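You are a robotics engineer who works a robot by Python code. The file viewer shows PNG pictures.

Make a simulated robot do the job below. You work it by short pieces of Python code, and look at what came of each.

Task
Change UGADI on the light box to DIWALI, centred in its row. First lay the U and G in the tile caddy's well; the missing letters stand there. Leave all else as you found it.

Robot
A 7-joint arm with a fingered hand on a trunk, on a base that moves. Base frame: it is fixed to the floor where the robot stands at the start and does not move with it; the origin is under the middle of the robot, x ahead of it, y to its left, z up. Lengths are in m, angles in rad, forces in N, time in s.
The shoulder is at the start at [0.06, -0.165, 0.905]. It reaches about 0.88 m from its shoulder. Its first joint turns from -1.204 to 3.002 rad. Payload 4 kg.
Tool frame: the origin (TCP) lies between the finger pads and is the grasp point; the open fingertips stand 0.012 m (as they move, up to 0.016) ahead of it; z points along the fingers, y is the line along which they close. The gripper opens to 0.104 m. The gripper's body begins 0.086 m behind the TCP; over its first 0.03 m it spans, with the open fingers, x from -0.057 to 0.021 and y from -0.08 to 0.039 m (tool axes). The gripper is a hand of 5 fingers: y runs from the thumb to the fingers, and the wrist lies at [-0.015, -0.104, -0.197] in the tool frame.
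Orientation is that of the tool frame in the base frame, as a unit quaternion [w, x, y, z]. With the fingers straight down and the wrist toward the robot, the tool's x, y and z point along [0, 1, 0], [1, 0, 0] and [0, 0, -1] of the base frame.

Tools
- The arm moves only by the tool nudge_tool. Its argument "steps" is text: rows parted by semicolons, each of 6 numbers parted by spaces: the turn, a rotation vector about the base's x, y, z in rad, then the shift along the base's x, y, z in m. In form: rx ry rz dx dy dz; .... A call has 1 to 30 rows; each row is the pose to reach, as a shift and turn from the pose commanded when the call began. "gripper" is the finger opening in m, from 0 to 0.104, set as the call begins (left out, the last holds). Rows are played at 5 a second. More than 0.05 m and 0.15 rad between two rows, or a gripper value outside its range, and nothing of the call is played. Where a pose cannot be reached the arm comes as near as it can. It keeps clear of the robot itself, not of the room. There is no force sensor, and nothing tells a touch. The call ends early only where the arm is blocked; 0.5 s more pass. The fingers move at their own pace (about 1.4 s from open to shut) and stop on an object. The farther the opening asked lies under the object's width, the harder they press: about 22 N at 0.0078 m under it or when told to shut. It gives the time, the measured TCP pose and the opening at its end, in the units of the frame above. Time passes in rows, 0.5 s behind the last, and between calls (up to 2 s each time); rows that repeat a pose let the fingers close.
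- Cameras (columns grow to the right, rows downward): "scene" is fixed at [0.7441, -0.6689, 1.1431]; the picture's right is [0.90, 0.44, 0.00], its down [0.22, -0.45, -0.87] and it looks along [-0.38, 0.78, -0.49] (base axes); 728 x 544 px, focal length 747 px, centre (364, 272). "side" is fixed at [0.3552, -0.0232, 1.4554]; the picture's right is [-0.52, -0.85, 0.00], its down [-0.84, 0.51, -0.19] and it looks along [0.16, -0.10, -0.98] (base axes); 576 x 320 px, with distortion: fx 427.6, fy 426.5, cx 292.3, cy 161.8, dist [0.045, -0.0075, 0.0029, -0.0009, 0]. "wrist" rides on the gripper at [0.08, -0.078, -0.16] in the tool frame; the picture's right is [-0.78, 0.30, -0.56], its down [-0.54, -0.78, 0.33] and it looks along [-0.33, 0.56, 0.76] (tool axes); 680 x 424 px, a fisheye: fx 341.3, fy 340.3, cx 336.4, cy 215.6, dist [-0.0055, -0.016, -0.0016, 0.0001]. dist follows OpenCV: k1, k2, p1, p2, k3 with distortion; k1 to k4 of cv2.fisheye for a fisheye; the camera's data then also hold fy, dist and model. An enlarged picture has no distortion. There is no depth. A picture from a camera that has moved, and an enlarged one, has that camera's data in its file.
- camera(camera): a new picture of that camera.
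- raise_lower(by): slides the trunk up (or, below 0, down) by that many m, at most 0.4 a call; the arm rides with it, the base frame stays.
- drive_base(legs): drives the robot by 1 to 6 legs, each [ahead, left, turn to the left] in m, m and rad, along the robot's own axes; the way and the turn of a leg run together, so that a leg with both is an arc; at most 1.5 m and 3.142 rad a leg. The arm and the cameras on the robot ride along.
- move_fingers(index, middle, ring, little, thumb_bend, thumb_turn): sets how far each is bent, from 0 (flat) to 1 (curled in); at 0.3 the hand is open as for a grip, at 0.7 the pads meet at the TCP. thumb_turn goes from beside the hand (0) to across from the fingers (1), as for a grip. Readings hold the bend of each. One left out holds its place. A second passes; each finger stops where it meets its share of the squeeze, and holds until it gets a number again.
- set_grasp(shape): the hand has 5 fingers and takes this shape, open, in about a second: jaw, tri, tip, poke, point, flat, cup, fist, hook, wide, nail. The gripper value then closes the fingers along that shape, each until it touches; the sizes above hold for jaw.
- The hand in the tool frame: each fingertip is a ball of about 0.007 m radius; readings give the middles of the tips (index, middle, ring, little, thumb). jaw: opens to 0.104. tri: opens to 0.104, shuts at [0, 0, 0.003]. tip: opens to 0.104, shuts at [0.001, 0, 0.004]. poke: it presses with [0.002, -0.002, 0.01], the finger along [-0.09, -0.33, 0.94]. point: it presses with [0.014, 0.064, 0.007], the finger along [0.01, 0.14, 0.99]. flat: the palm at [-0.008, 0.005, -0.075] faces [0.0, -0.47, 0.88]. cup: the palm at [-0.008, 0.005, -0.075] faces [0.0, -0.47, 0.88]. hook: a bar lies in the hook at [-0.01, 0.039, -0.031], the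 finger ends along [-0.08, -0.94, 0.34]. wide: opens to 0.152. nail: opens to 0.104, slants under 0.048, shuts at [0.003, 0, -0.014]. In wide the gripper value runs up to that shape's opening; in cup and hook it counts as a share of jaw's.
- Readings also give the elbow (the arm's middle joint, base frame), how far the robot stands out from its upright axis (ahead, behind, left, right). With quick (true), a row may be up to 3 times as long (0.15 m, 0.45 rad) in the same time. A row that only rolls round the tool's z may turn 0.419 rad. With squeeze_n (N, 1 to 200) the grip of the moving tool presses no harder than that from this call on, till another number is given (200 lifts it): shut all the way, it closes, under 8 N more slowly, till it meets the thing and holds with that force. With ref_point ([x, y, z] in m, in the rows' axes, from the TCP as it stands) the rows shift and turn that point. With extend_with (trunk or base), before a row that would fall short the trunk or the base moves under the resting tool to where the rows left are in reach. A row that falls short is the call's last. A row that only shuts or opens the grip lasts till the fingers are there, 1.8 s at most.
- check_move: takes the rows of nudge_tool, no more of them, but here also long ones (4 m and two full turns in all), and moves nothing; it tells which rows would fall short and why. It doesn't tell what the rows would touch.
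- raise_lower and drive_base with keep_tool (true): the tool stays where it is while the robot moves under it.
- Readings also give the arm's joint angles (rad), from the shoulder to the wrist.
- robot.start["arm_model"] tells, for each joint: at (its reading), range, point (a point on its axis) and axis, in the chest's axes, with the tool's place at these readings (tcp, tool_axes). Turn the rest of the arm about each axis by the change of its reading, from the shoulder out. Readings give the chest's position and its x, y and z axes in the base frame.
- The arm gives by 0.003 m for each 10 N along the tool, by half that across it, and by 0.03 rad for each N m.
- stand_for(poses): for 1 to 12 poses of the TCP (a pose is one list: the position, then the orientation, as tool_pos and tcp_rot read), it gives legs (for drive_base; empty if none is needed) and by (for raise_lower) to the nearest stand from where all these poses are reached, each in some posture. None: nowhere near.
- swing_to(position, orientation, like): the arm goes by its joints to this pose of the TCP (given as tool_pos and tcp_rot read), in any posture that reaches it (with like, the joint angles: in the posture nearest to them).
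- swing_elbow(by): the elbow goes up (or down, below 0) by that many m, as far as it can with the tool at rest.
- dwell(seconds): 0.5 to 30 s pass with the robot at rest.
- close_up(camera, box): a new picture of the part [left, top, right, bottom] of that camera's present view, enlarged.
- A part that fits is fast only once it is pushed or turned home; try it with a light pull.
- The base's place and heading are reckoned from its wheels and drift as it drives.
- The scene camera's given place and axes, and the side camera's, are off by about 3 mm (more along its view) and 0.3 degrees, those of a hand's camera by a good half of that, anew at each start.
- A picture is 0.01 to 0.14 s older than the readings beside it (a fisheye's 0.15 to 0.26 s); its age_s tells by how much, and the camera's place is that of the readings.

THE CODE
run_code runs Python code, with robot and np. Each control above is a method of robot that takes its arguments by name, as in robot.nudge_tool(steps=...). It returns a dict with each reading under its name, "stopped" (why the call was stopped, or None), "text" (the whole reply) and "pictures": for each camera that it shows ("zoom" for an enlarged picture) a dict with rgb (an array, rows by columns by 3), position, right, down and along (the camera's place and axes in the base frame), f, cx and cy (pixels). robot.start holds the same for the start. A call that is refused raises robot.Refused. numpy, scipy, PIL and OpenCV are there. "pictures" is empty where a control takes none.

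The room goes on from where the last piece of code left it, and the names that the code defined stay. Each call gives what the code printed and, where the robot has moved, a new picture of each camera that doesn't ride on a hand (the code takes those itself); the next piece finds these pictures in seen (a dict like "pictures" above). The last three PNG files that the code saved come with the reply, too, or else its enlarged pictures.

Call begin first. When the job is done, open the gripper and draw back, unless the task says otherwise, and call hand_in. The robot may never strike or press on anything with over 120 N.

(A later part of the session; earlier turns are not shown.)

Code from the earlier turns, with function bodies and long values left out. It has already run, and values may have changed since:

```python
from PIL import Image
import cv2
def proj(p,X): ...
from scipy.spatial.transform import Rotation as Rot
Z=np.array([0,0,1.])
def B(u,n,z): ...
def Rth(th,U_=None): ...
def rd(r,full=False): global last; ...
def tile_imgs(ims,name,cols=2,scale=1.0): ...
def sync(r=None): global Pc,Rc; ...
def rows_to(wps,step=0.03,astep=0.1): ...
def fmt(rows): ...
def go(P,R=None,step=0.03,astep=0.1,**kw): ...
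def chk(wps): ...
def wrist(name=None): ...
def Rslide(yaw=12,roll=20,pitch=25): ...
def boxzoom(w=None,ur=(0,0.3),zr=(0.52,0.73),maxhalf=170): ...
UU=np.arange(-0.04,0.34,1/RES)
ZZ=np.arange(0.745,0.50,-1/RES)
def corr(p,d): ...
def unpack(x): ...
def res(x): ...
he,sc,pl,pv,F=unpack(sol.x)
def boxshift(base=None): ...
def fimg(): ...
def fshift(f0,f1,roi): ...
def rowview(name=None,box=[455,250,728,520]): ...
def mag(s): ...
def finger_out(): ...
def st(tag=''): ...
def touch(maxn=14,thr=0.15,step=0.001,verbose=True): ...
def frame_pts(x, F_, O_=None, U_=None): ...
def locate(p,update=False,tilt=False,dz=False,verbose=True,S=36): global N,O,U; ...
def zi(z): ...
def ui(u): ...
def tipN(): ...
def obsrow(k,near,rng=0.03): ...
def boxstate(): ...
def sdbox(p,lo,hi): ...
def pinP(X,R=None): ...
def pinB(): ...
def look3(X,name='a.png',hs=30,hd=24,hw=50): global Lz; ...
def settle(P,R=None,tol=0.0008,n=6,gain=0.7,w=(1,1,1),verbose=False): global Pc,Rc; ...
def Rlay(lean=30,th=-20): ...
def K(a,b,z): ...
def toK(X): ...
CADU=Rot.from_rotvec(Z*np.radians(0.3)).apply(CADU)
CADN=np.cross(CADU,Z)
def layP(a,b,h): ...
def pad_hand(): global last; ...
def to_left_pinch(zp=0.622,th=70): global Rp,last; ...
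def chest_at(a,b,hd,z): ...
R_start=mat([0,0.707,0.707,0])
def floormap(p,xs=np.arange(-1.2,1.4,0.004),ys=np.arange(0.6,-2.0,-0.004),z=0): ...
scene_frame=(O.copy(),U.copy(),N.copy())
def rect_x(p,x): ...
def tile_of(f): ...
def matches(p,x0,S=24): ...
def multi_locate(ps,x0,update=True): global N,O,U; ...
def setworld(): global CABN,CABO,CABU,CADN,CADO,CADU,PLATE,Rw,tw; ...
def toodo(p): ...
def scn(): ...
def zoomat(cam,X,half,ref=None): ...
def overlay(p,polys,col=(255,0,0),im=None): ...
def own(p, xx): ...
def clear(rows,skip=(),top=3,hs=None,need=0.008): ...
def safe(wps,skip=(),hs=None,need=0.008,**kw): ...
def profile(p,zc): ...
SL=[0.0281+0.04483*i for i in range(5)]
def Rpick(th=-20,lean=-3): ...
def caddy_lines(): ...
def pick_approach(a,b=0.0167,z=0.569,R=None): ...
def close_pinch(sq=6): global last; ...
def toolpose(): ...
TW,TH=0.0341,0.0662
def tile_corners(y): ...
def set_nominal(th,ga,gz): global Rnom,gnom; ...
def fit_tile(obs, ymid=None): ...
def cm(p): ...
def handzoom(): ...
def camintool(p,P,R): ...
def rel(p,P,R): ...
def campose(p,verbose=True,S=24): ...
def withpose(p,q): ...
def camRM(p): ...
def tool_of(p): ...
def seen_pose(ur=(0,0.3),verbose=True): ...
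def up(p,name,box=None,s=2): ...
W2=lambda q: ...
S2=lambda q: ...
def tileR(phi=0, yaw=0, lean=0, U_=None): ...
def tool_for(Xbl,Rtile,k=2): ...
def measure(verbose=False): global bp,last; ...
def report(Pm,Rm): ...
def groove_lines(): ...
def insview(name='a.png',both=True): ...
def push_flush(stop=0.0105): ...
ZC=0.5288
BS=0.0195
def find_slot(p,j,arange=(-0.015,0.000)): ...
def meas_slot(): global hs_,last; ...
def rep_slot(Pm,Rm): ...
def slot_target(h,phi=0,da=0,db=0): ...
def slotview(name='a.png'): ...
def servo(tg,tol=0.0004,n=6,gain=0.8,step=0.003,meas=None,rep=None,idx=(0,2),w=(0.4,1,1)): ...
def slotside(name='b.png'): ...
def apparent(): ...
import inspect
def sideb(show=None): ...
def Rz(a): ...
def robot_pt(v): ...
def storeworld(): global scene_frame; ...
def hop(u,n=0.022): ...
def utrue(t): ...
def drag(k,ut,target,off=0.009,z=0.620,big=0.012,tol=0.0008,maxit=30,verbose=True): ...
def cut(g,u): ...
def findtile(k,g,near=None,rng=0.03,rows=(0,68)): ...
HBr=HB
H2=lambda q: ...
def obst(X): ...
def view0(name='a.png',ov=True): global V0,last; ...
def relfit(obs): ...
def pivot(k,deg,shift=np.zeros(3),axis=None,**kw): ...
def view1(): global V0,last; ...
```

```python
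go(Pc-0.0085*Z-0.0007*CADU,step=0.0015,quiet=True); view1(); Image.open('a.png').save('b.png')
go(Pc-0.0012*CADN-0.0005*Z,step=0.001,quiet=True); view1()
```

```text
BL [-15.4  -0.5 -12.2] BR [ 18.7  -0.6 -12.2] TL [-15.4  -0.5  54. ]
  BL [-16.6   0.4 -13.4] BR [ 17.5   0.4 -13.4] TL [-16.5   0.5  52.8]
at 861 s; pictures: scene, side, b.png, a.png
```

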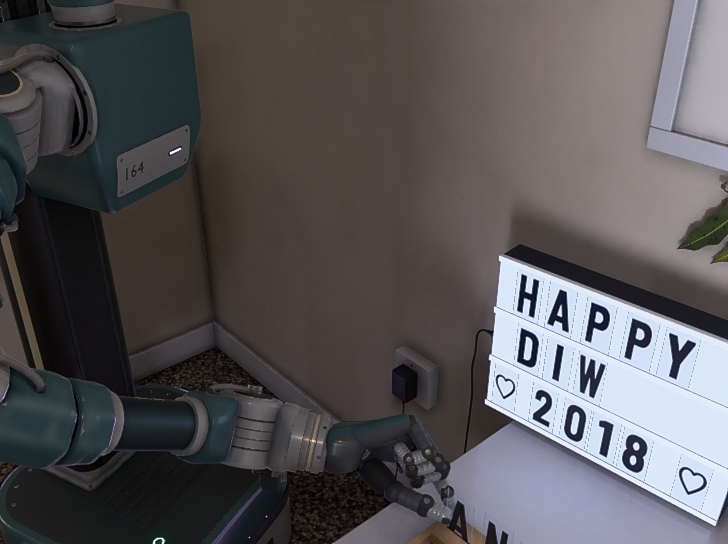

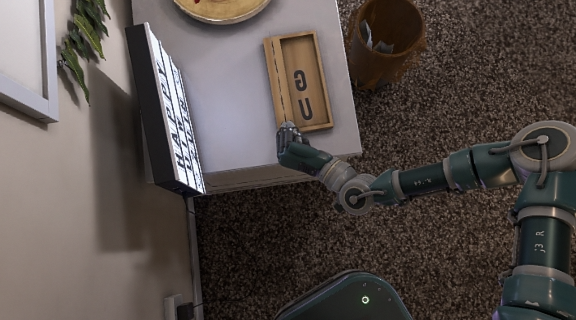

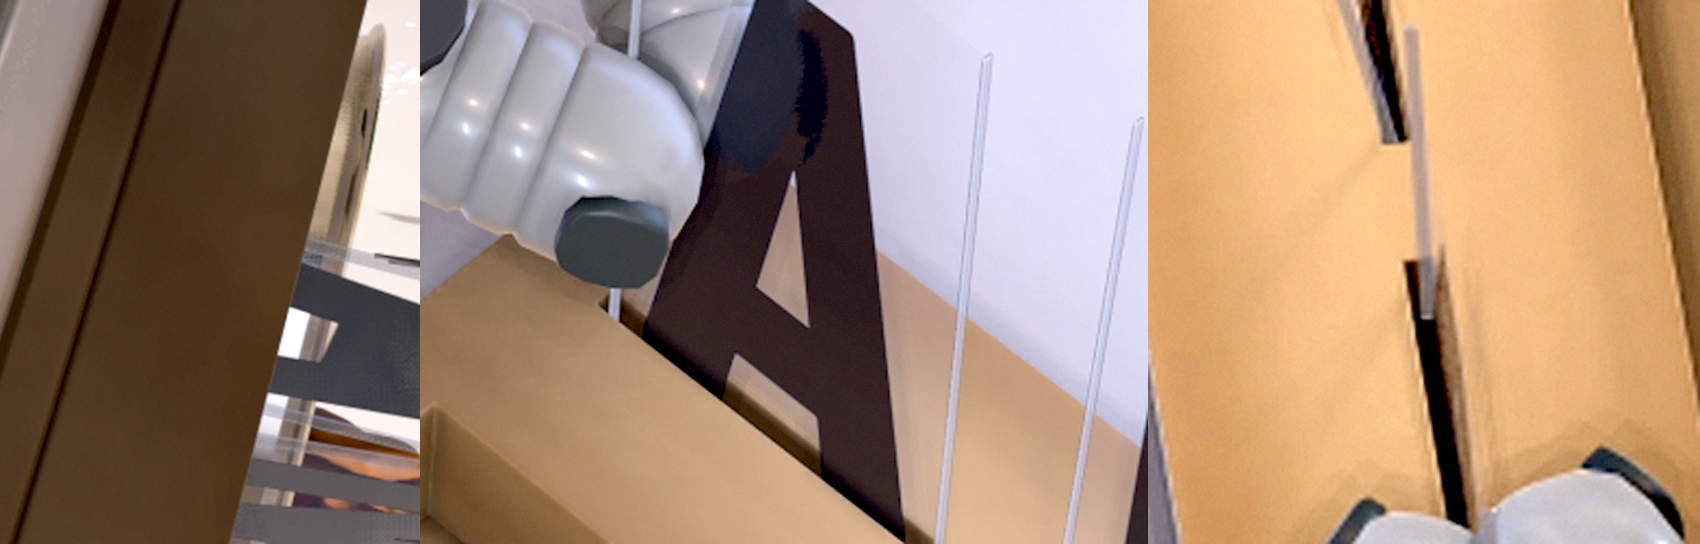

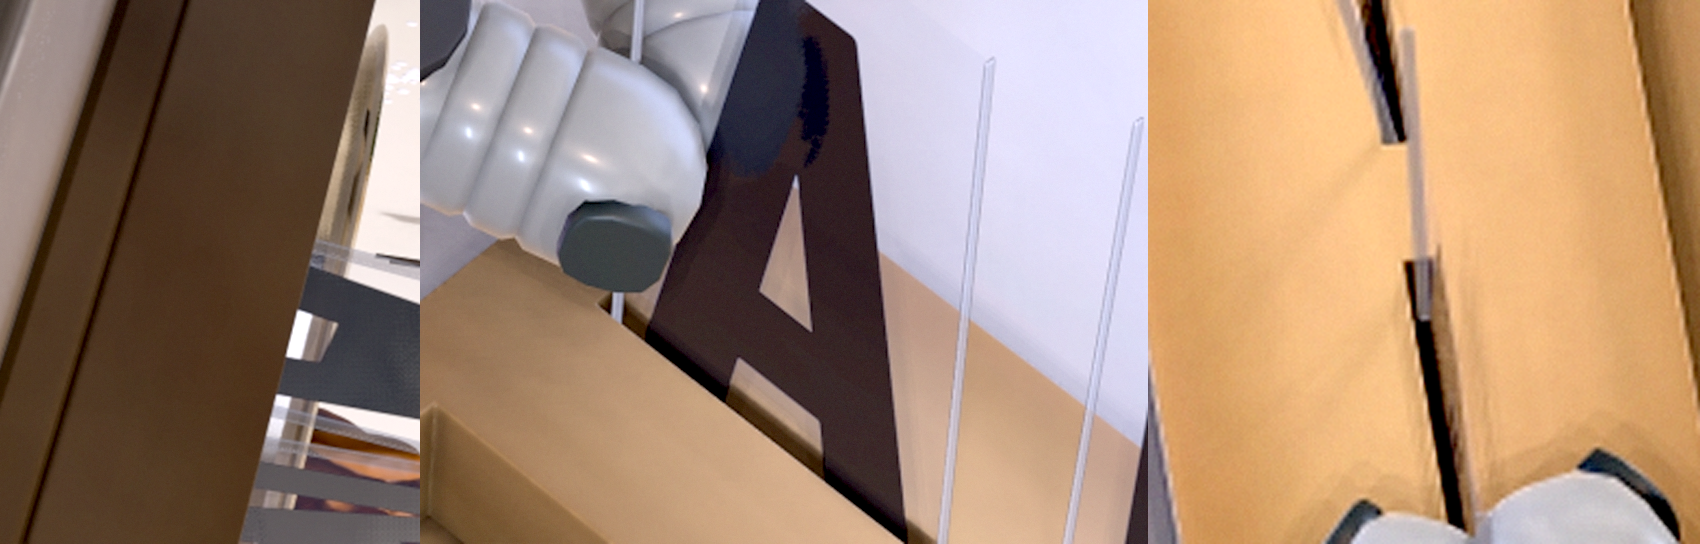

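```python
go(Pc-0.0012*CADN,step=0.001,quiet=True)
robot.nudge_tool(steps='0 0 0 0 0 0;0 0 0 0 0 0',gripper=0.012,squeeze_n=6); last=robot.dwell(seconds=2.0); print(last['fingertips'][0],last['fingertips'][4],last['finger_gap'])
go(Pc-0.03*CADU+0.008*Z,step=0.006,quiet=True); TS=[]; TA0=0.010
go(Pc-0.02*CADU+0.08*Z,quiet=True); last=robot.dwell(seconds=0.5)
z=zoomat('side',K(0.11,BS,0.545),50); Image.fromarray((255*(z['rgb']/255.)**0.6).astype(np.uint8)).resize((1152,640),Image.BICUBIC).save('a.png')
locate(scn(),update=True); storeworld(); rd(last,True)
```

```text
[0.0008, 0.0127, 0.0044] [-0.0003, -0.0135, 0.0029] 0.0119
locate n=63 rms=0.40 du=-0.10 dn=-0.32 yaw=-0.212 tilt=-0.00 dz=-0.00 | dn left -0.87 right 0.23
(array([ 0.5489,  0.0893, -0.    ]), array([ 0.9546, -0.2978,  0.    ]), array([-0.2978, -0.9546,  0.    ]))
t=868.0 pos=[0.5271, -0.1176, 0.6416] B=[0.0447 0.2085 0.6411] gap=0.012 stopped=None
 bend=[0.65, 0.93, 0.95, 0.96, 0.66, 1.0] tips=[[0.0008, 0.0127, 0.0044], [-0.009, -0.0026, -0.0476], [-0.0257, -0.0074, -0.0555], [-0.036, -0.0077, -0.062], [-0.0003, -0.0135, 0.0029]]
 q=[1.311, 1.005, -2.005, 2.241, -0.599, -0.99, 0.689] elbow=[0.2397, -0.4432, 0.8407] base=[0.0006, 0.0062, -0.016] chest=[0.001, -0.0013, 0.9003]
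at 868 s; pictures: scene, side, a.png
```

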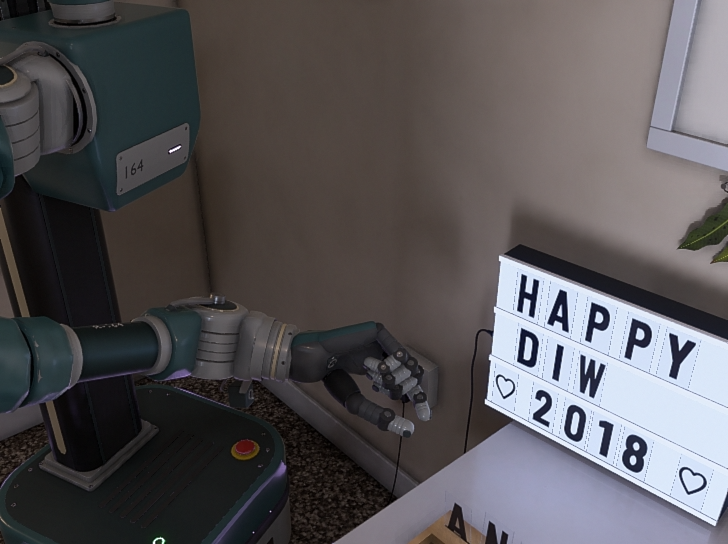

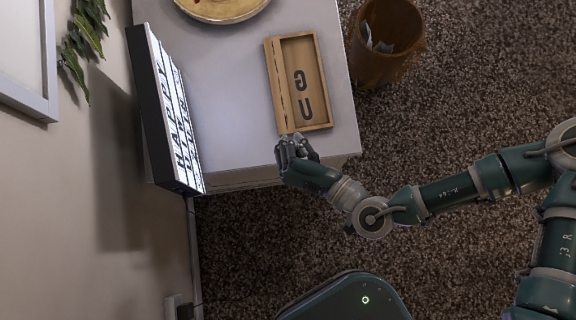

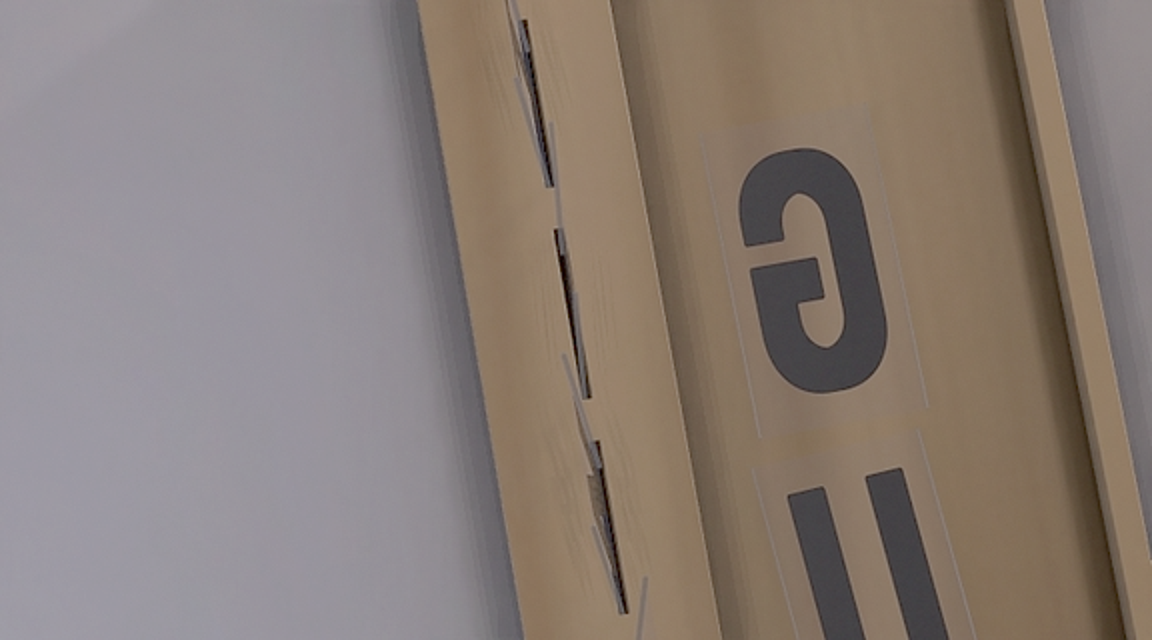

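```python
hd=last['robot x, y, heading'][2]
wps=[(Pc+0.10*Z+0.03*CADN,Rc),(robot_pt([0.40,-0.30,0.82]),Rz(hd)@R_start)]
chk(wps); safe(wps); rd(last,True); print(last['stands out'])
```

```text
would fall short: row 2, 3, 4, 5 (row 2: joint 4 at its end (1 is at the shoulder); short by 0.018 m and 0.122 rad; another posture of the arm reaches the last pose; with extend_with the robot looks for a place from which the rows are in reach)
fingertips at the last pose, as now bent (base frame): [[0.409, -0.299, 0.815], [0.393, -0.309, 0.866], [0.389, -0.325, 0.874], [0.388, -0.336, 0.881], [0.383, -0.3, 0.816]]
clearance: [(('tiles', 'ttip'), 0.087, 0), (('tiles', 'itip'), 0.088, 0), (('tiles', 'iDIP'), 0.1, 0)] of 21
t: 869.9
tool_pos: [0.4968, -0.1743, 0.753]
tcp_rot: [0.49, 0.297, 0.819, -0.035]
finger_gap: 0.012
shape: tip
bend: [0.65, 0.93, 0.95, 0.96, 0.66, 1.0]
fingertips: [[0.0008, 0.0127, 0.0044], [-0.009, -0.0026, -0.0476], [-0.0257, -0.0074, -0.0555], [-0.036, -0.0077, -0.062], [-0.0003, -0.0135, 0.0029]]
joint angles: [1.625, 1.272, -1.899, 2.508, 0.002, -0.991, 0.569]
elbow: [0.1736, -0.4827, 0.903]
out of reach, approached as far as the arm can: row 8 (row 8: joint 4 at its end (1 is at the shoulder); short by 0.012 m and 0.087 rad)
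joints allow a turn about the tool's z of: [0.0, -4.189]
trunk travel left (down, up): [-0.393, 0.517]
robot x, y, heading: [0.0006, 0.0062, -0.016]
stands out: [0.519, 0.24, 0.24, 0.553]
chest position: [-0.0006, -0.0006, 0.905]
chest axes: [[0.9999, -0.0147, -0.0016], [0.0147, 0.9999, 0.0031], [0.0015, -0.0031, 1.0]]
Traceback (most recent call last):
  File "code143", line 3, in <module>
    chk(wps); safe(wps); rd(last,True); print(last['stands out'])
              ~~~~^^^^^
  File "code74", line 17, in safe
    clear(rows_to(wps),skip=skip,hs=hs,need=need); return path(wps,**kw)
                                                          ~~~~^^^^^^^^^^
  File "code8", line 29, in path
    def path(wps,step=0.03,astep=0.1,**kw): return play(rows_to(wps,step,astep),**kw)
                                                   ~~~~^^^^^^^^^^^^^^^^^^^^^^^^^^^^^^
  File "code14", line 9, in play
    print(r['text']); sync(r); raise RuntimeError('move fell short')
                               ^^^^^^^^^^^^^^^^^^^^^^^^^^^^^^^^^^^^^
RuntimeError: move fell short
at 870 s; pictures: scene, side
```

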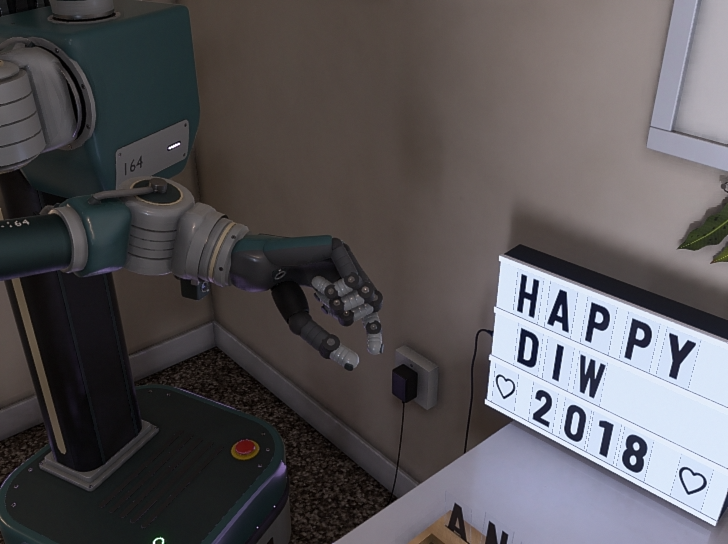

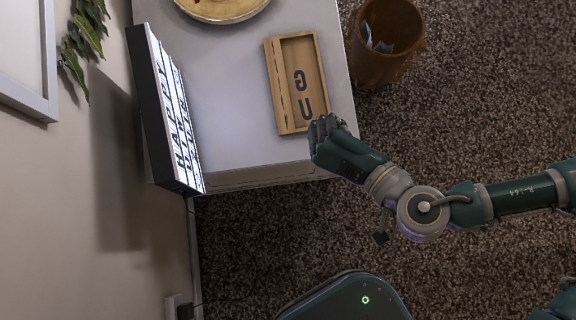

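```python
wps=[(np.array([0.56,-0.24,0.78]),Rc),(np.array([0.52,-0.28,0.80]),Rz(hd)@R_start),(robot_pt([0.40,-0.30,0.82]),Rz(hd)@R_start)]
txt=robot.check_move(steps=fmt(rows_to(wps,0.2,0.5)))['text']; print(txt)
if txt.startswith('every row'):
    safe(wps); rd(last,True); print(last['stands out'])
```

```text
every row is in reach
fingertips at the last pose, as now bent (base frame): [[0.408, -0.298, 0.817], [0.392, -0.308, 0.868], [0.388, -0.323, 0.876], [0.387, -0.334, 0.883], [0.382, -0.299, 0.818]]
clearance: [(('tiles', 'itip'), 0.181, 0), (('tiles', 'ttip'), 0.186, 0), (('tiles', 'iDIP'), 0.188, 0)] of 23
t=875.0 B=[-0.0314  0.4188  0.8171] err(mm u,n,z)=[-2.  -2.1 -2.4] aerr=0.009 gap=0.012
t=875.0 pos=[0.3944, -0.2976, 0.8176] B=[-0.0314  0.4188  0.8171] gap=0.012 stopped=None
 bend=[0.65, 0.93, 0.95, 0.96, 0.66, 1.0] tips=[[0.0008, 0.0127, 0.0044], [-0.009, -0.0026, -0.0476], [-0.0257, -0.0074, -0.0555], [-0.036, -0.0077, -0.062], [-0.0003, -0.0135, 0.0029]]
 q=[2.094, 1.599, -1.637, 2.337, 1.436, -1.435, 0.742] elbow=[0.06, -0.506, 0.906] base=[0.0006, 0.0062, -0.016] chest=[0.0006, -0.0022, 0.9011]
[0.442, 0.24, 0.24, 0.577]
at 875 s; pictures: scene, side
```

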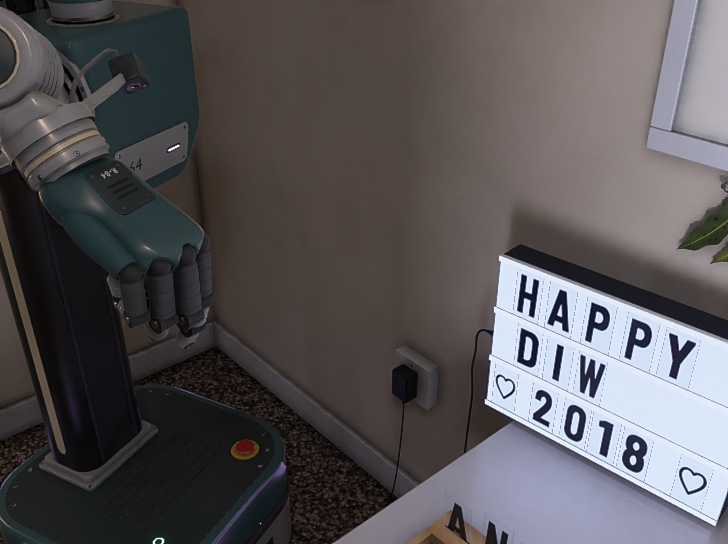

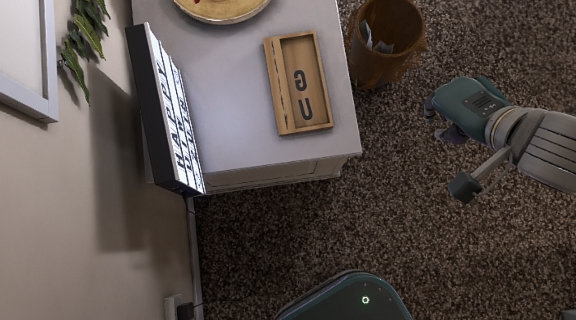

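```python
r=robot.drive_base(legs=[[0.068,-0.436,0]]); rd(r); print(last['robot x, y, heading'])
r=robot.drive_base(legs=[[0,0,1.17]]); rd(r); print(last['robot x, y, heading'])
```

```text
t=878.2 pos=[0.4579, -0.759, 0.8182] B=[0.1606 0.8432 0.8177] gap=0.012 stopped=None
[0.0594, -0.4568, -0.014]
t=881.4 pos=[0.4821, -0.1912, 0.818] B=[0.0225 0.2919 0.8175] gap=0.012 stopped=None
[0.0659, -0.4602, 1.193]
at 881 s; pictures: scene, side
```

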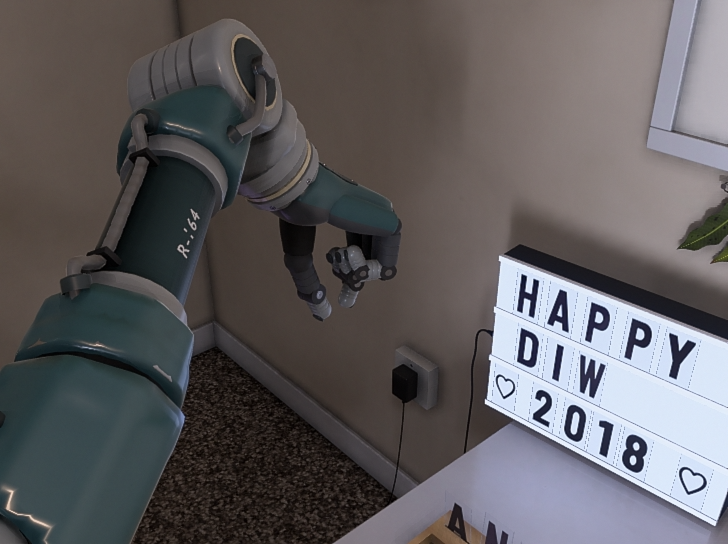

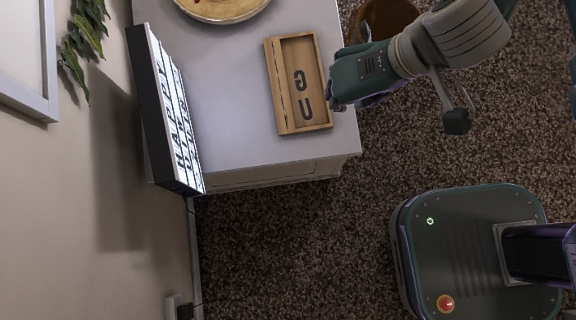

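```python
r=robot.drive_base(legs=[[0.014,-0.222,0]]); rd(r,True); sync(); w=wrist(); Image.fromarray(w['rgb']).save('a.png')
```

```text
t=883.7 pos=[0.6948, -0.2591, 0.8182] B=[0.2457 0.2966 0.8177] gap=0.012 stopped=None
 bend=[0.65, 0.93, 0.95, 0.96, 0.66, 1.0] tips=[[0.0008, 0.0127, 0.0044], [-0.009, -0.0026, -0.0476], [-0.0257, -0.0074, -0.0555], [-0.036, -0.0077, -0.062], [-0.0003, -0.0135, 0.0029]]
 q=[2.094, 1.595, -1.637, 2.334, 1.438, -1.436, 0.74] elbow=[0.7703, -0.642, 0.9066] base=[0.2762, -0.5271, 1.2] chest=[0.2788, -0.5261, 0.9009]
at 884 s; pictures: scene, side, a.png
```

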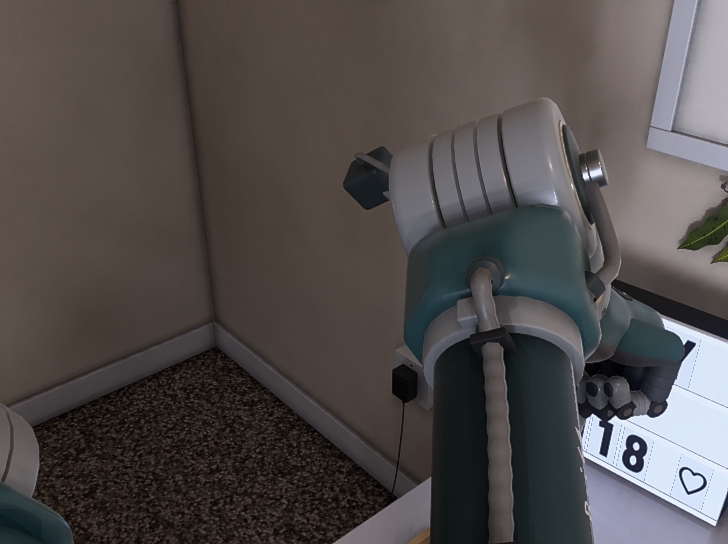

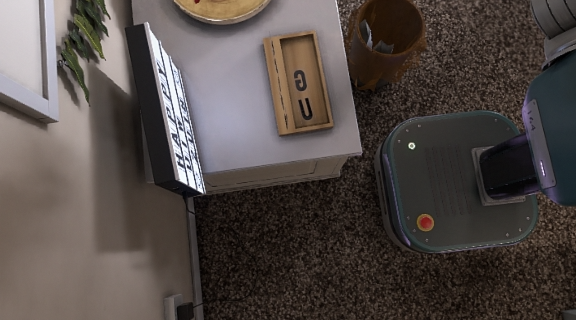

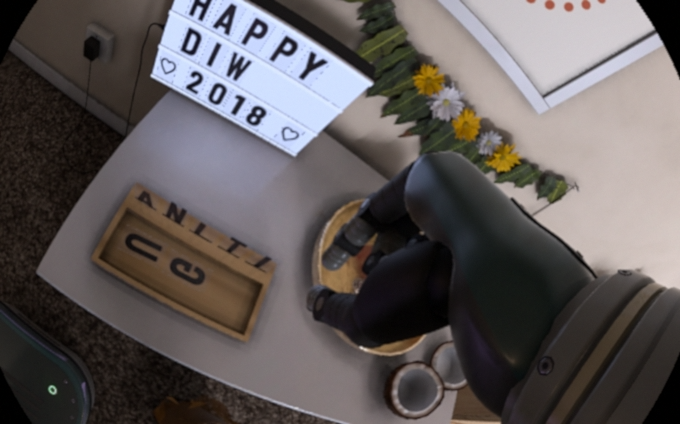

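```python
Rw=Rz(0.04); tw=np.array([0.2762,-0.5271,0])-Rw@np.array([0.265,-0.528,0]); O=Rw@scene_frame[0]+tw; U=Rw@scene_frame[1]; N=np.cross(U,Z); setworld()
last=robot.dwell(seconds=0.5); p1=corr(boxzoom(),he); x=locate(p1,dz=True,S=70,update=True); setworld()
ps=[p1]
for X,R in [(B(0.27,0.17,0.72),Rth(-10)),(B(0.34,0.10,0.68),Rth(-24)),(B(0.25,0.13,0.68),Rth(-20))]:
    wps=[(X,R)]; txt=robot.check_move(steps=fmt(rows_to(wps,0.2,0.5)))['text']; assert txt.startswith('every'),txt
    safe(wps,need=0.03); last=robot.dwell(seconds=0.5); print(last['joint angles']); ps.append(corr(boxzoom(),he))
y=multi_locate(ps,np.zeros(5)); setworld(); Rk=Rpick(); Rs=Rslide(-24,22,8)
tile_imgs([p['rgb'] for p in ps[1:]],'a.png',3,0.8)
```

```text
world->odo 2.2918311805232943 [-0.0097 -0.0101  0.    ]
locate n=60 rms=0.44 du=-5.64 dn=-6.91 yaw=0.573 tilt=0.00 dz=-1.38 | dn left -5.42 right -8.40
world->odo 2.8650378859485417 [-0.0126 -0.0089 -0.0014]
clearance: [(('box', 'iPIP'), 0.128, 5), (('tiles', 'ttip'), 0.13, 5), (('box', 'iDIP'), 0.134, 5)] of 6
t=886.4 B=[0.2666 0.1682 0.7195] err(mm u,n,z)=[-3.4 -1.8 -0.5] aerr=0.006 gap=0.012
[1.827, 1.326, -1.84, 1.845, 1.489, -0.88, 0.504]
clearance: [(('box', 'iPIP'), 0.073, 3), (('box', 'iDIP'), 0.076, 3), (('statue', 'lMCP'), 0.079, 3)] of 4
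t=888.2 B=[0.3381 0.1001 0.6797] err(mm u,n,z)=[-1.9  0.1 -0.3] aerr=0.010 gap=0.012
[1.578, 1.168, -1.726, 1.269, 2.107, -0.808, -0.11]
clearance: [(('box', 'iPIP'), 0.068, 0), (('box', 'iDIP'), 0.074, 0), (('box', 'iMCP'), 0.079, 1)] of 4
t=889.9 B=[0.2461 0.1306 0.6804] err(mm u,n,z)=[-3.9  0.6  0.4] aerr=0.003 gap=0.012
[1.642, 1.227, -1.803, 1.679, 1.676, -0.686, 0.393]
Traceback (most recent call last):
  File "code70", line 8, in multi_locate
    ms=[matches(p,x0) for p in ps]; nt=len(TID); n_=len(ps)
        ~~~~~~~^^^^^^
  File "code70", line 3, in matches
    im,pm=rect_x(p,x0); ks=np.where(static)[0]; m=match(im,pm,fe=FE[ks],S=S,thr=0.9,refg=refg)
          ~~~~~~^^^^^^
  File "code69", line 6, in rect_x
    px=(proj(p,frame_pts(x,g))-0.5).reshape(-1,len(UU),2).astype(np.float32)
               ~~~~~~~~~^^^^^
  File "code40", line 7, in frame_pts
    return c+(F_[:,:1]-0.1485)*Uy+(F_[:,1:]+x[4]+0.042*x[3])*Z-h*x[3]*Ny
                                  ~~~~~~~~~~~~~~~~~~~~~~~~~~^~
ValueError: operands could not be broadcast together with shapes (980,1519) (3,)
at 890 s; pictures: scene, side, 2016_zoom.png, 2021_zoom.png, 2026_zoom.png
```

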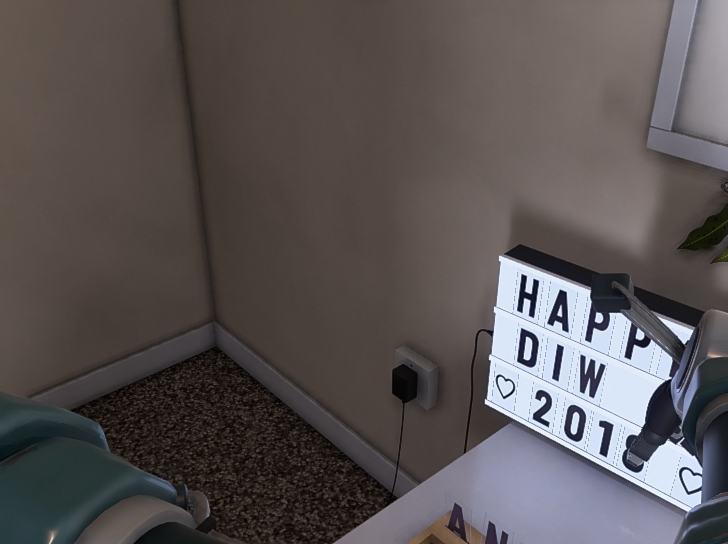

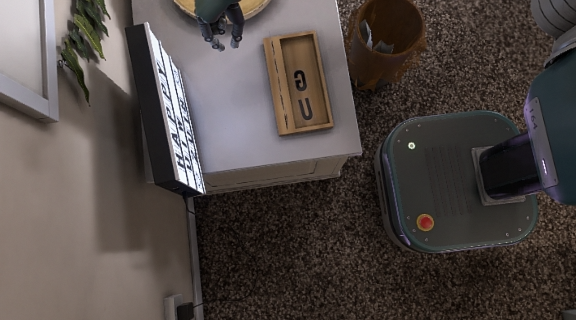

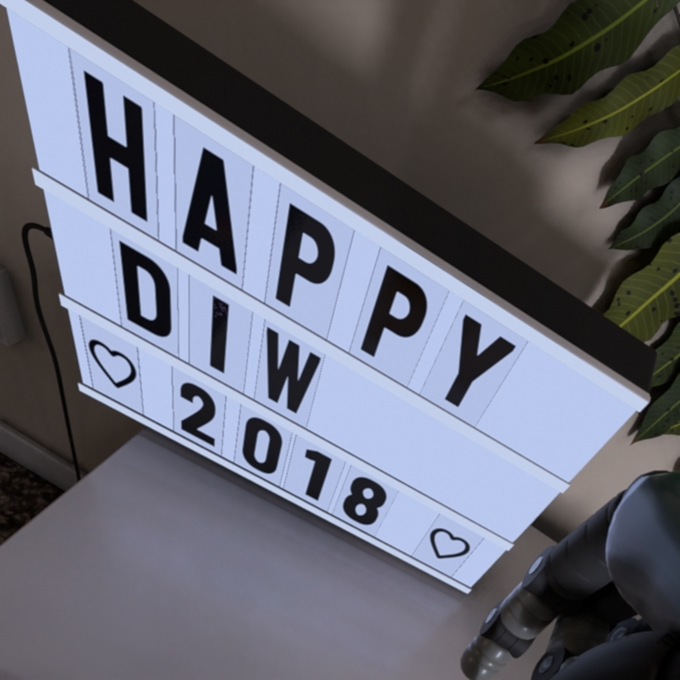

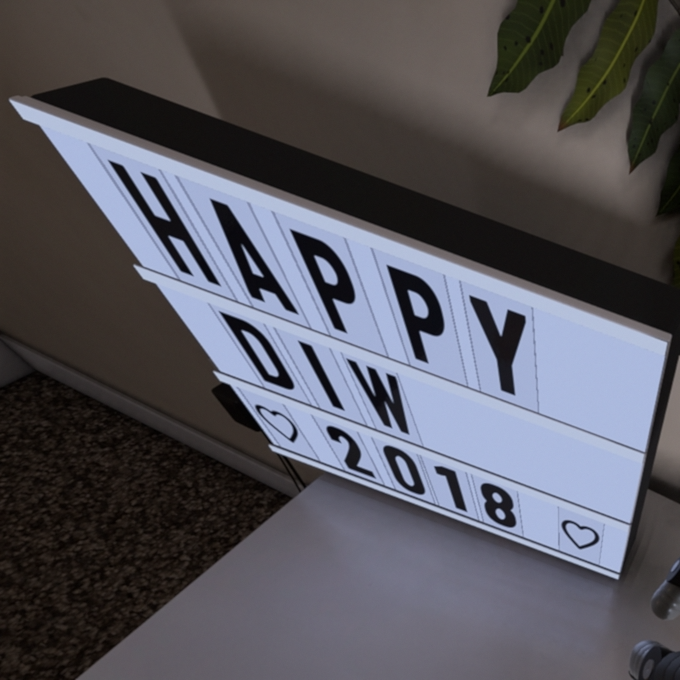

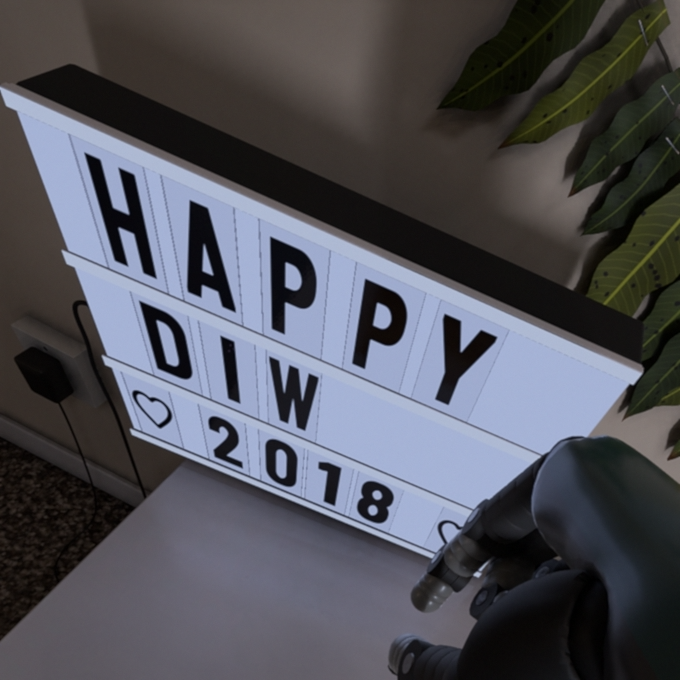

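```python
import dis,types
for nm,f_ in list(globals().items()):
    if isinstance(f_,types.FunctionType) and f_.__globals__ is globals():
        def gl(co):
            o={i.argval for i in dis.get_instructions(co) if i.opname=='LOAD_GLOBAL'}
            for c_ in co.co_consts:
                if isinstance(c_,types.CodeType): o|=gl(c_)
            return o
        bad=[v for v in gl(f_.__code__) if len(v)<=2 and v.islower() and v not in('np','go','ui','zi','he','sc','tw','rd','ik','fk','bp','up')]
        if bad: print(nm,bad)
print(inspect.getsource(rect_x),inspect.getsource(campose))
```

```text
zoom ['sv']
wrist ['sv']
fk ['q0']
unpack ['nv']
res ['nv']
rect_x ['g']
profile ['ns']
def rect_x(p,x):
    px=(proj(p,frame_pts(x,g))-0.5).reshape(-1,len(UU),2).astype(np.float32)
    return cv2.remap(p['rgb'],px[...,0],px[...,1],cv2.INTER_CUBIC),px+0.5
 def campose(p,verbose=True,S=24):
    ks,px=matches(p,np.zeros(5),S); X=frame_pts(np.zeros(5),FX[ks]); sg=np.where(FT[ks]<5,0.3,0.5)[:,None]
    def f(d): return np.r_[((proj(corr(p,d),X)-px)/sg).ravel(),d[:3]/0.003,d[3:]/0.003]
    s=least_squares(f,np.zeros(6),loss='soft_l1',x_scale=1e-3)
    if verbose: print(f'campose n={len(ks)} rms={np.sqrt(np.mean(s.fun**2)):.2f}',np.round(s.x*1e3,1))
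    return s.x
at 890 s; pictures: none, as the robot has not moved
```

```python
GRID_=np.stack(np.meshgrid(UU,ZZ),-1).reshape(-1,2)
def rect_x(p,x):
    px=(proj(p,frame_pts(x,GRID_))-0.5).reshape(-1,len(UU),2).astype(np.float32)
    return cv2.remap(p['rgb'],px[...,0],px[...,1],cv2.INTER_CUBIC),px+0.5
y=multi_locate(ps,np.zeros(5)); setworld(); Rk=Rpick(lean=0); Rs=Rslide(-24,22,8); HB=HBr
wps=[(pinP(K(0.08,0.0,0.69),Rk),Rk),(pinP(K(SL[0]+0.011,BS,0.62),Rk),Rk)]
txt=robot.check_move(steps=fmt(rows_to(wps+[(pinP(K(SL[0]+0.011,BS,0.569),Rk),Rk)],0.2,0.5)))['text']; print(txt); assert txt.startswith('every')
safe(wps); last=robot.dwell(seconds=0.5); rd(last,True)
s=SL[0]; z1=zoomat('side',K(s,BS,0.56),20); z2=zoomat('scene',K(s,BS,0.56),45); z3=zoomat('wrist',K(s,BS,0.56),55)
def tile_lines(j,lean=0,db=0):
    s=SL[j]; t=np.tan(np.radians(lean))
    return [np.array([K(s+a,BS+db+t*(zz-0.523),zz) for a,zz in((-TW/2,ZC),(-TW/2,0.583),(TW/2,0.583),(TW/2,ZC),(-TW/2,ZC))])]
tile_imgs([overlay(p,tile_lines(0)) for p in (z1,z2,z3)],'a.png',3,0.9)
```

```text
rms 0.22558799333327634 du,dn,yaw,dz [-0.529   0.8542  0.1103  1.3758]
tn [-0.1 -0.1  0.2  0.1 -0.  -0.   0.1 -1.  -0.5 -0.7 -0.7] tu [ 0.4  0.2  0.  -0.2 -0.4 -0.  -0.4 -0.2 -0.2 -0.   0.1]
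[[ 1.   1.4 -0.6 -0.7 -0.5 -0.2]
 [ 1.1  0.8  0.9  0.2  0.2 -0.3]
 [ 1.8 -0.3 -0.6  0.7 -0.2 -0.2]
 [-0.2  1.6 -0.4 -0.1  0.5  0.9]]
world->odo 2.9752846621162696 [-0.0132 -0.0109 -0.    ]
every row is in reach
fingertips at the last pose, as now bent (base frame): [[0.6, -0.119, 0.569], [0.62, -0.143, 0.614], [0.635, -0.152, 0.616], [0.647, -0.157, 0.618], [0.592, -0.144, 0.57]]
clearance: [(('tiles', 'itip'), 0.029, 6), (('tiles', 'ttip'), 0.03, 6), (('tiles', 'rPIP'), 0.043, 6)] of 7
t=892.2 B=[0.1262 0.2148 0.6235] err(mm u,n,z)=[1.3 0.5 0.2] aerr=0.006 gap=0.012
t=892.7 pos=[0.5977, -0.1323, 0.6234] B=[0.1244 0.2149 0.6234] gap=0.012 stopped=None
 bend=[0.65, 0.93, 0.95, 0.96, 0.66, 1.0] tips=[[0.0008, 0.0127, 0.0044], [-0.009, -0.0026, -0.0476], [-0.0257, -0.0074, -0.0555], [-0.036, -0.0077, -0.062], [-0.0003, -0.0135, 0.0029]]
 q=[1.517, 1.239, -1.871, 2.159, 0.852, -0.688, 1.316] elbow=[0.787, -0.5284, 0.8981] base=[0.2766, -0.5273, 1.2] chest=[0.2785, -0.5233, 0.9102]
at 893 s; pictures: scene, side, a.png
```

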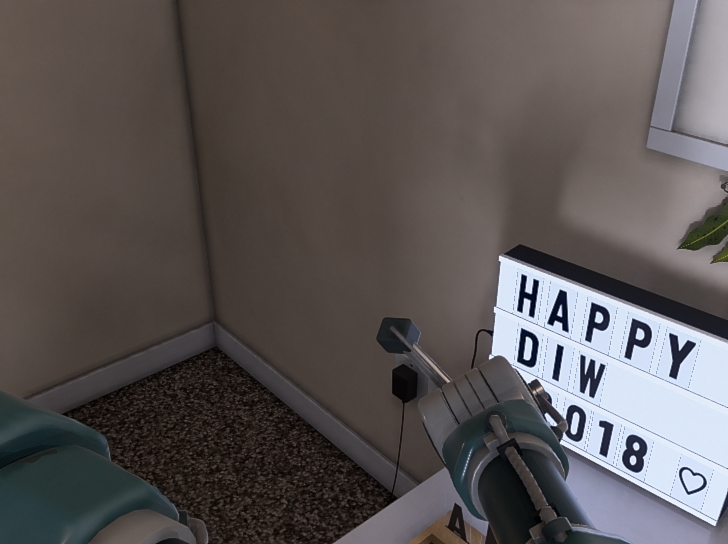

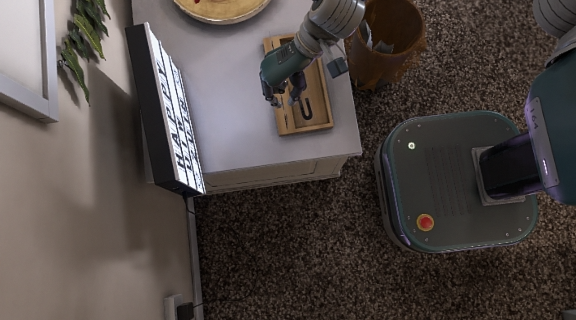

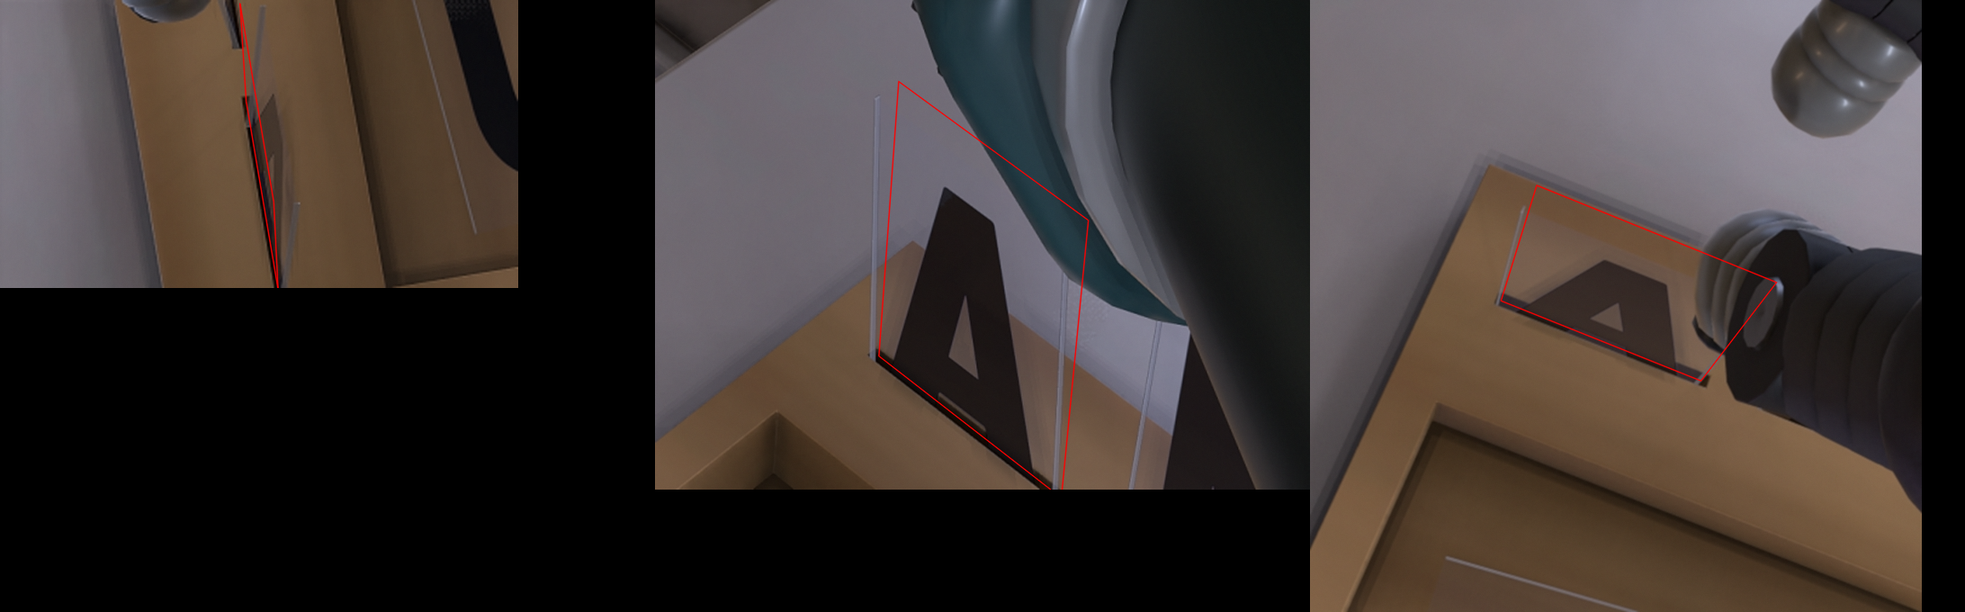

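```python
Rk=Rpick(lean=3); a_=SL[0]+0.0105; b_=BS+0.0028
clear([(pinP(K(a_,b_,0.569),Rk),Rk)],top=6,need=-1)
pick_approach(a_,b=b_); last=robot.dwell(seconds=0.5)
s=SL[0]; tile_imgs([zoomat('side',K(s,BS,0.56),20)['rgb'],zoomat('scene',K(s,BS,0.56),45)['rgb'],handzoom()['rgb']],'a.png',3,0.9)
```

```text
clearance: [(('tiles', 'lPIP'), -0.008, 0), (('tiles', 'rPIP'), -0.007, 0), (('tiles', 'itip'), -0.003, 0), (('tiles', 'mPIP'), -0.001, 0), (('tiles', 'ttip'), 0.002, 0), (('tiles', 'iDIP'), 0.007, 0)] of 1
[-0.2  0.  -1.1]
[-0.6  0.  -0.3]
pinch at [0.0393 0.0222 0.5693]
at 896 s; pictures: scene, side, a.png
```

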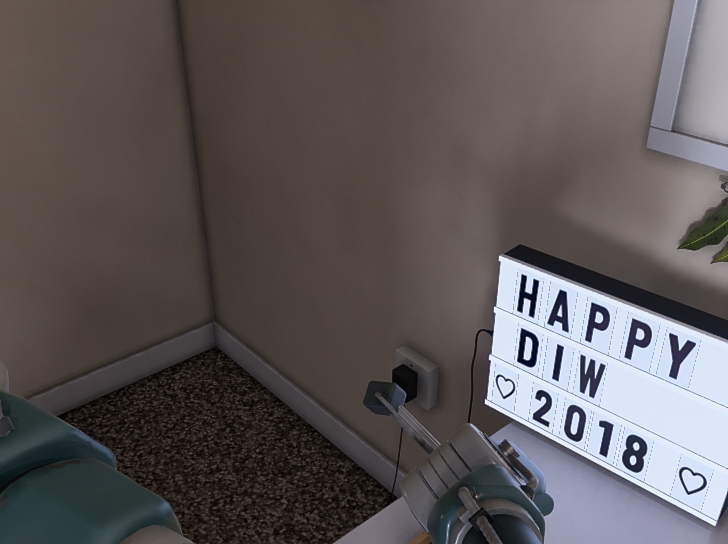

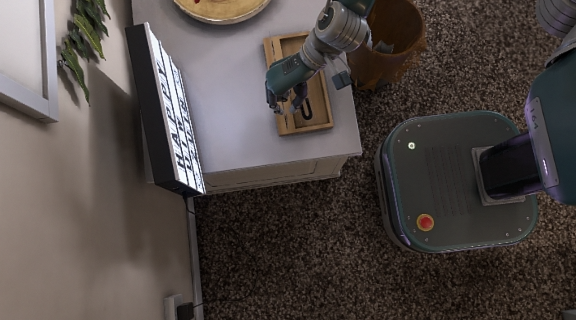

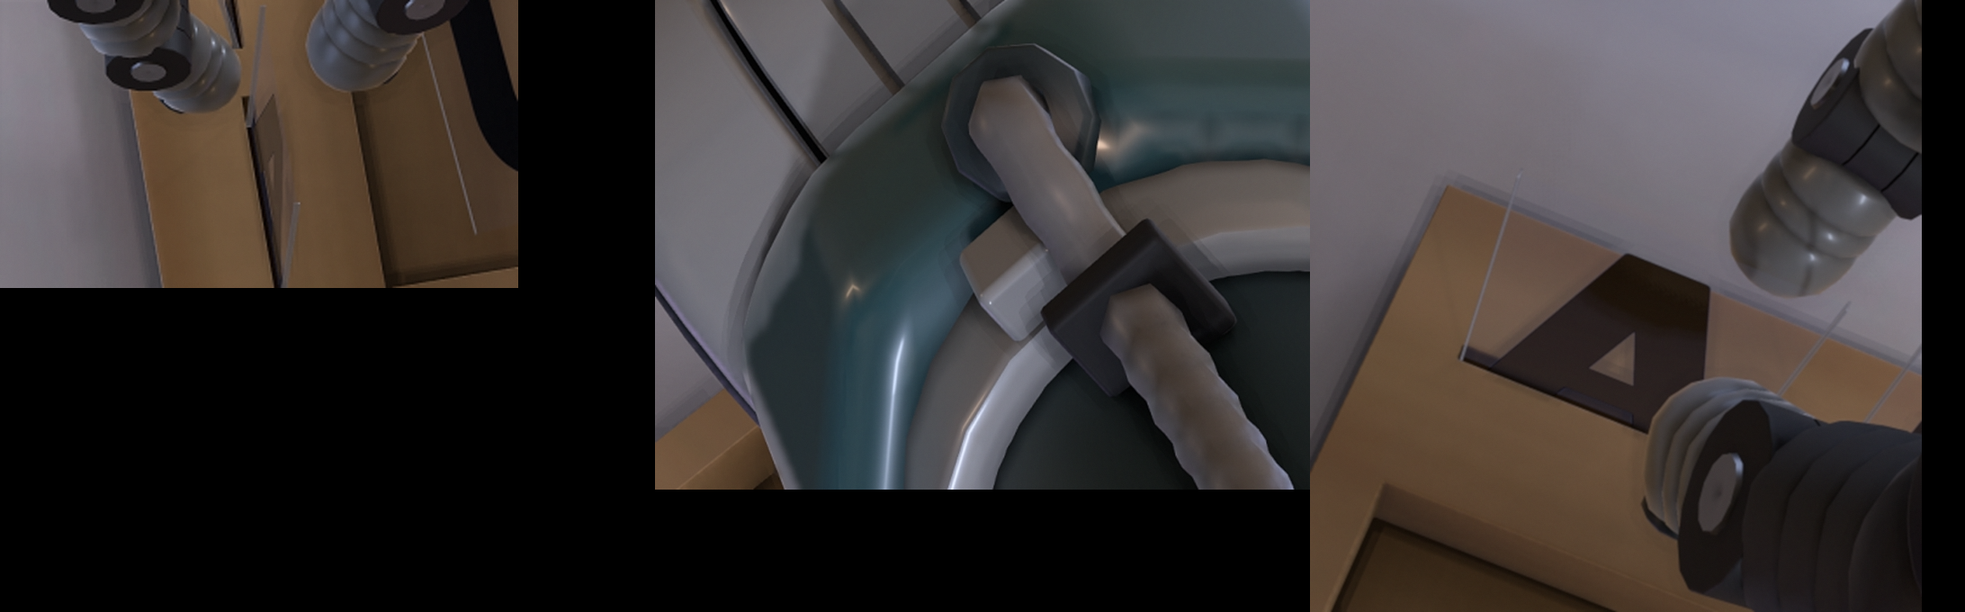

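```python
close_pinch()
up_=Rot.from_rotvec(CADU*np.radians(2)).apply(Z)
go(Pc+0.02*up_,step=0.004,quiet=True); go(Pc+0.06*Z,step=0.015,quiet=True); last=robot.dwell(seconds=1.0)
h1=handzoom(); up(h1,'a.png',(100,180,680,620))
set_nominal(-20,0.011,TH/2-0.0135); C,Rt=tile_corners(np.zeros(6)); Pm,Rm=tool_of(h1); print(np.round((proj(h1,Pm+C@Rm.T)-[100,180])*2))
z=zoomat('side',K(0.07,BS,0.56),40); Image.fromarray((255*(z['rgb']/255.)**0.6).astype(np.uint8)).resize((1152,640),Image.BICUBIC).save('b.png')
```

```text
[0.0022, 0.0032, 0.0042] [0.0007, -0.0069, 0.0042] 0.0
[[ 285.   31.]
 [1018.  333.]
 [ 128.  517.]
 [ 692.  745.]]
at 903 s; pictures: scene, side, a.png, b.png
```

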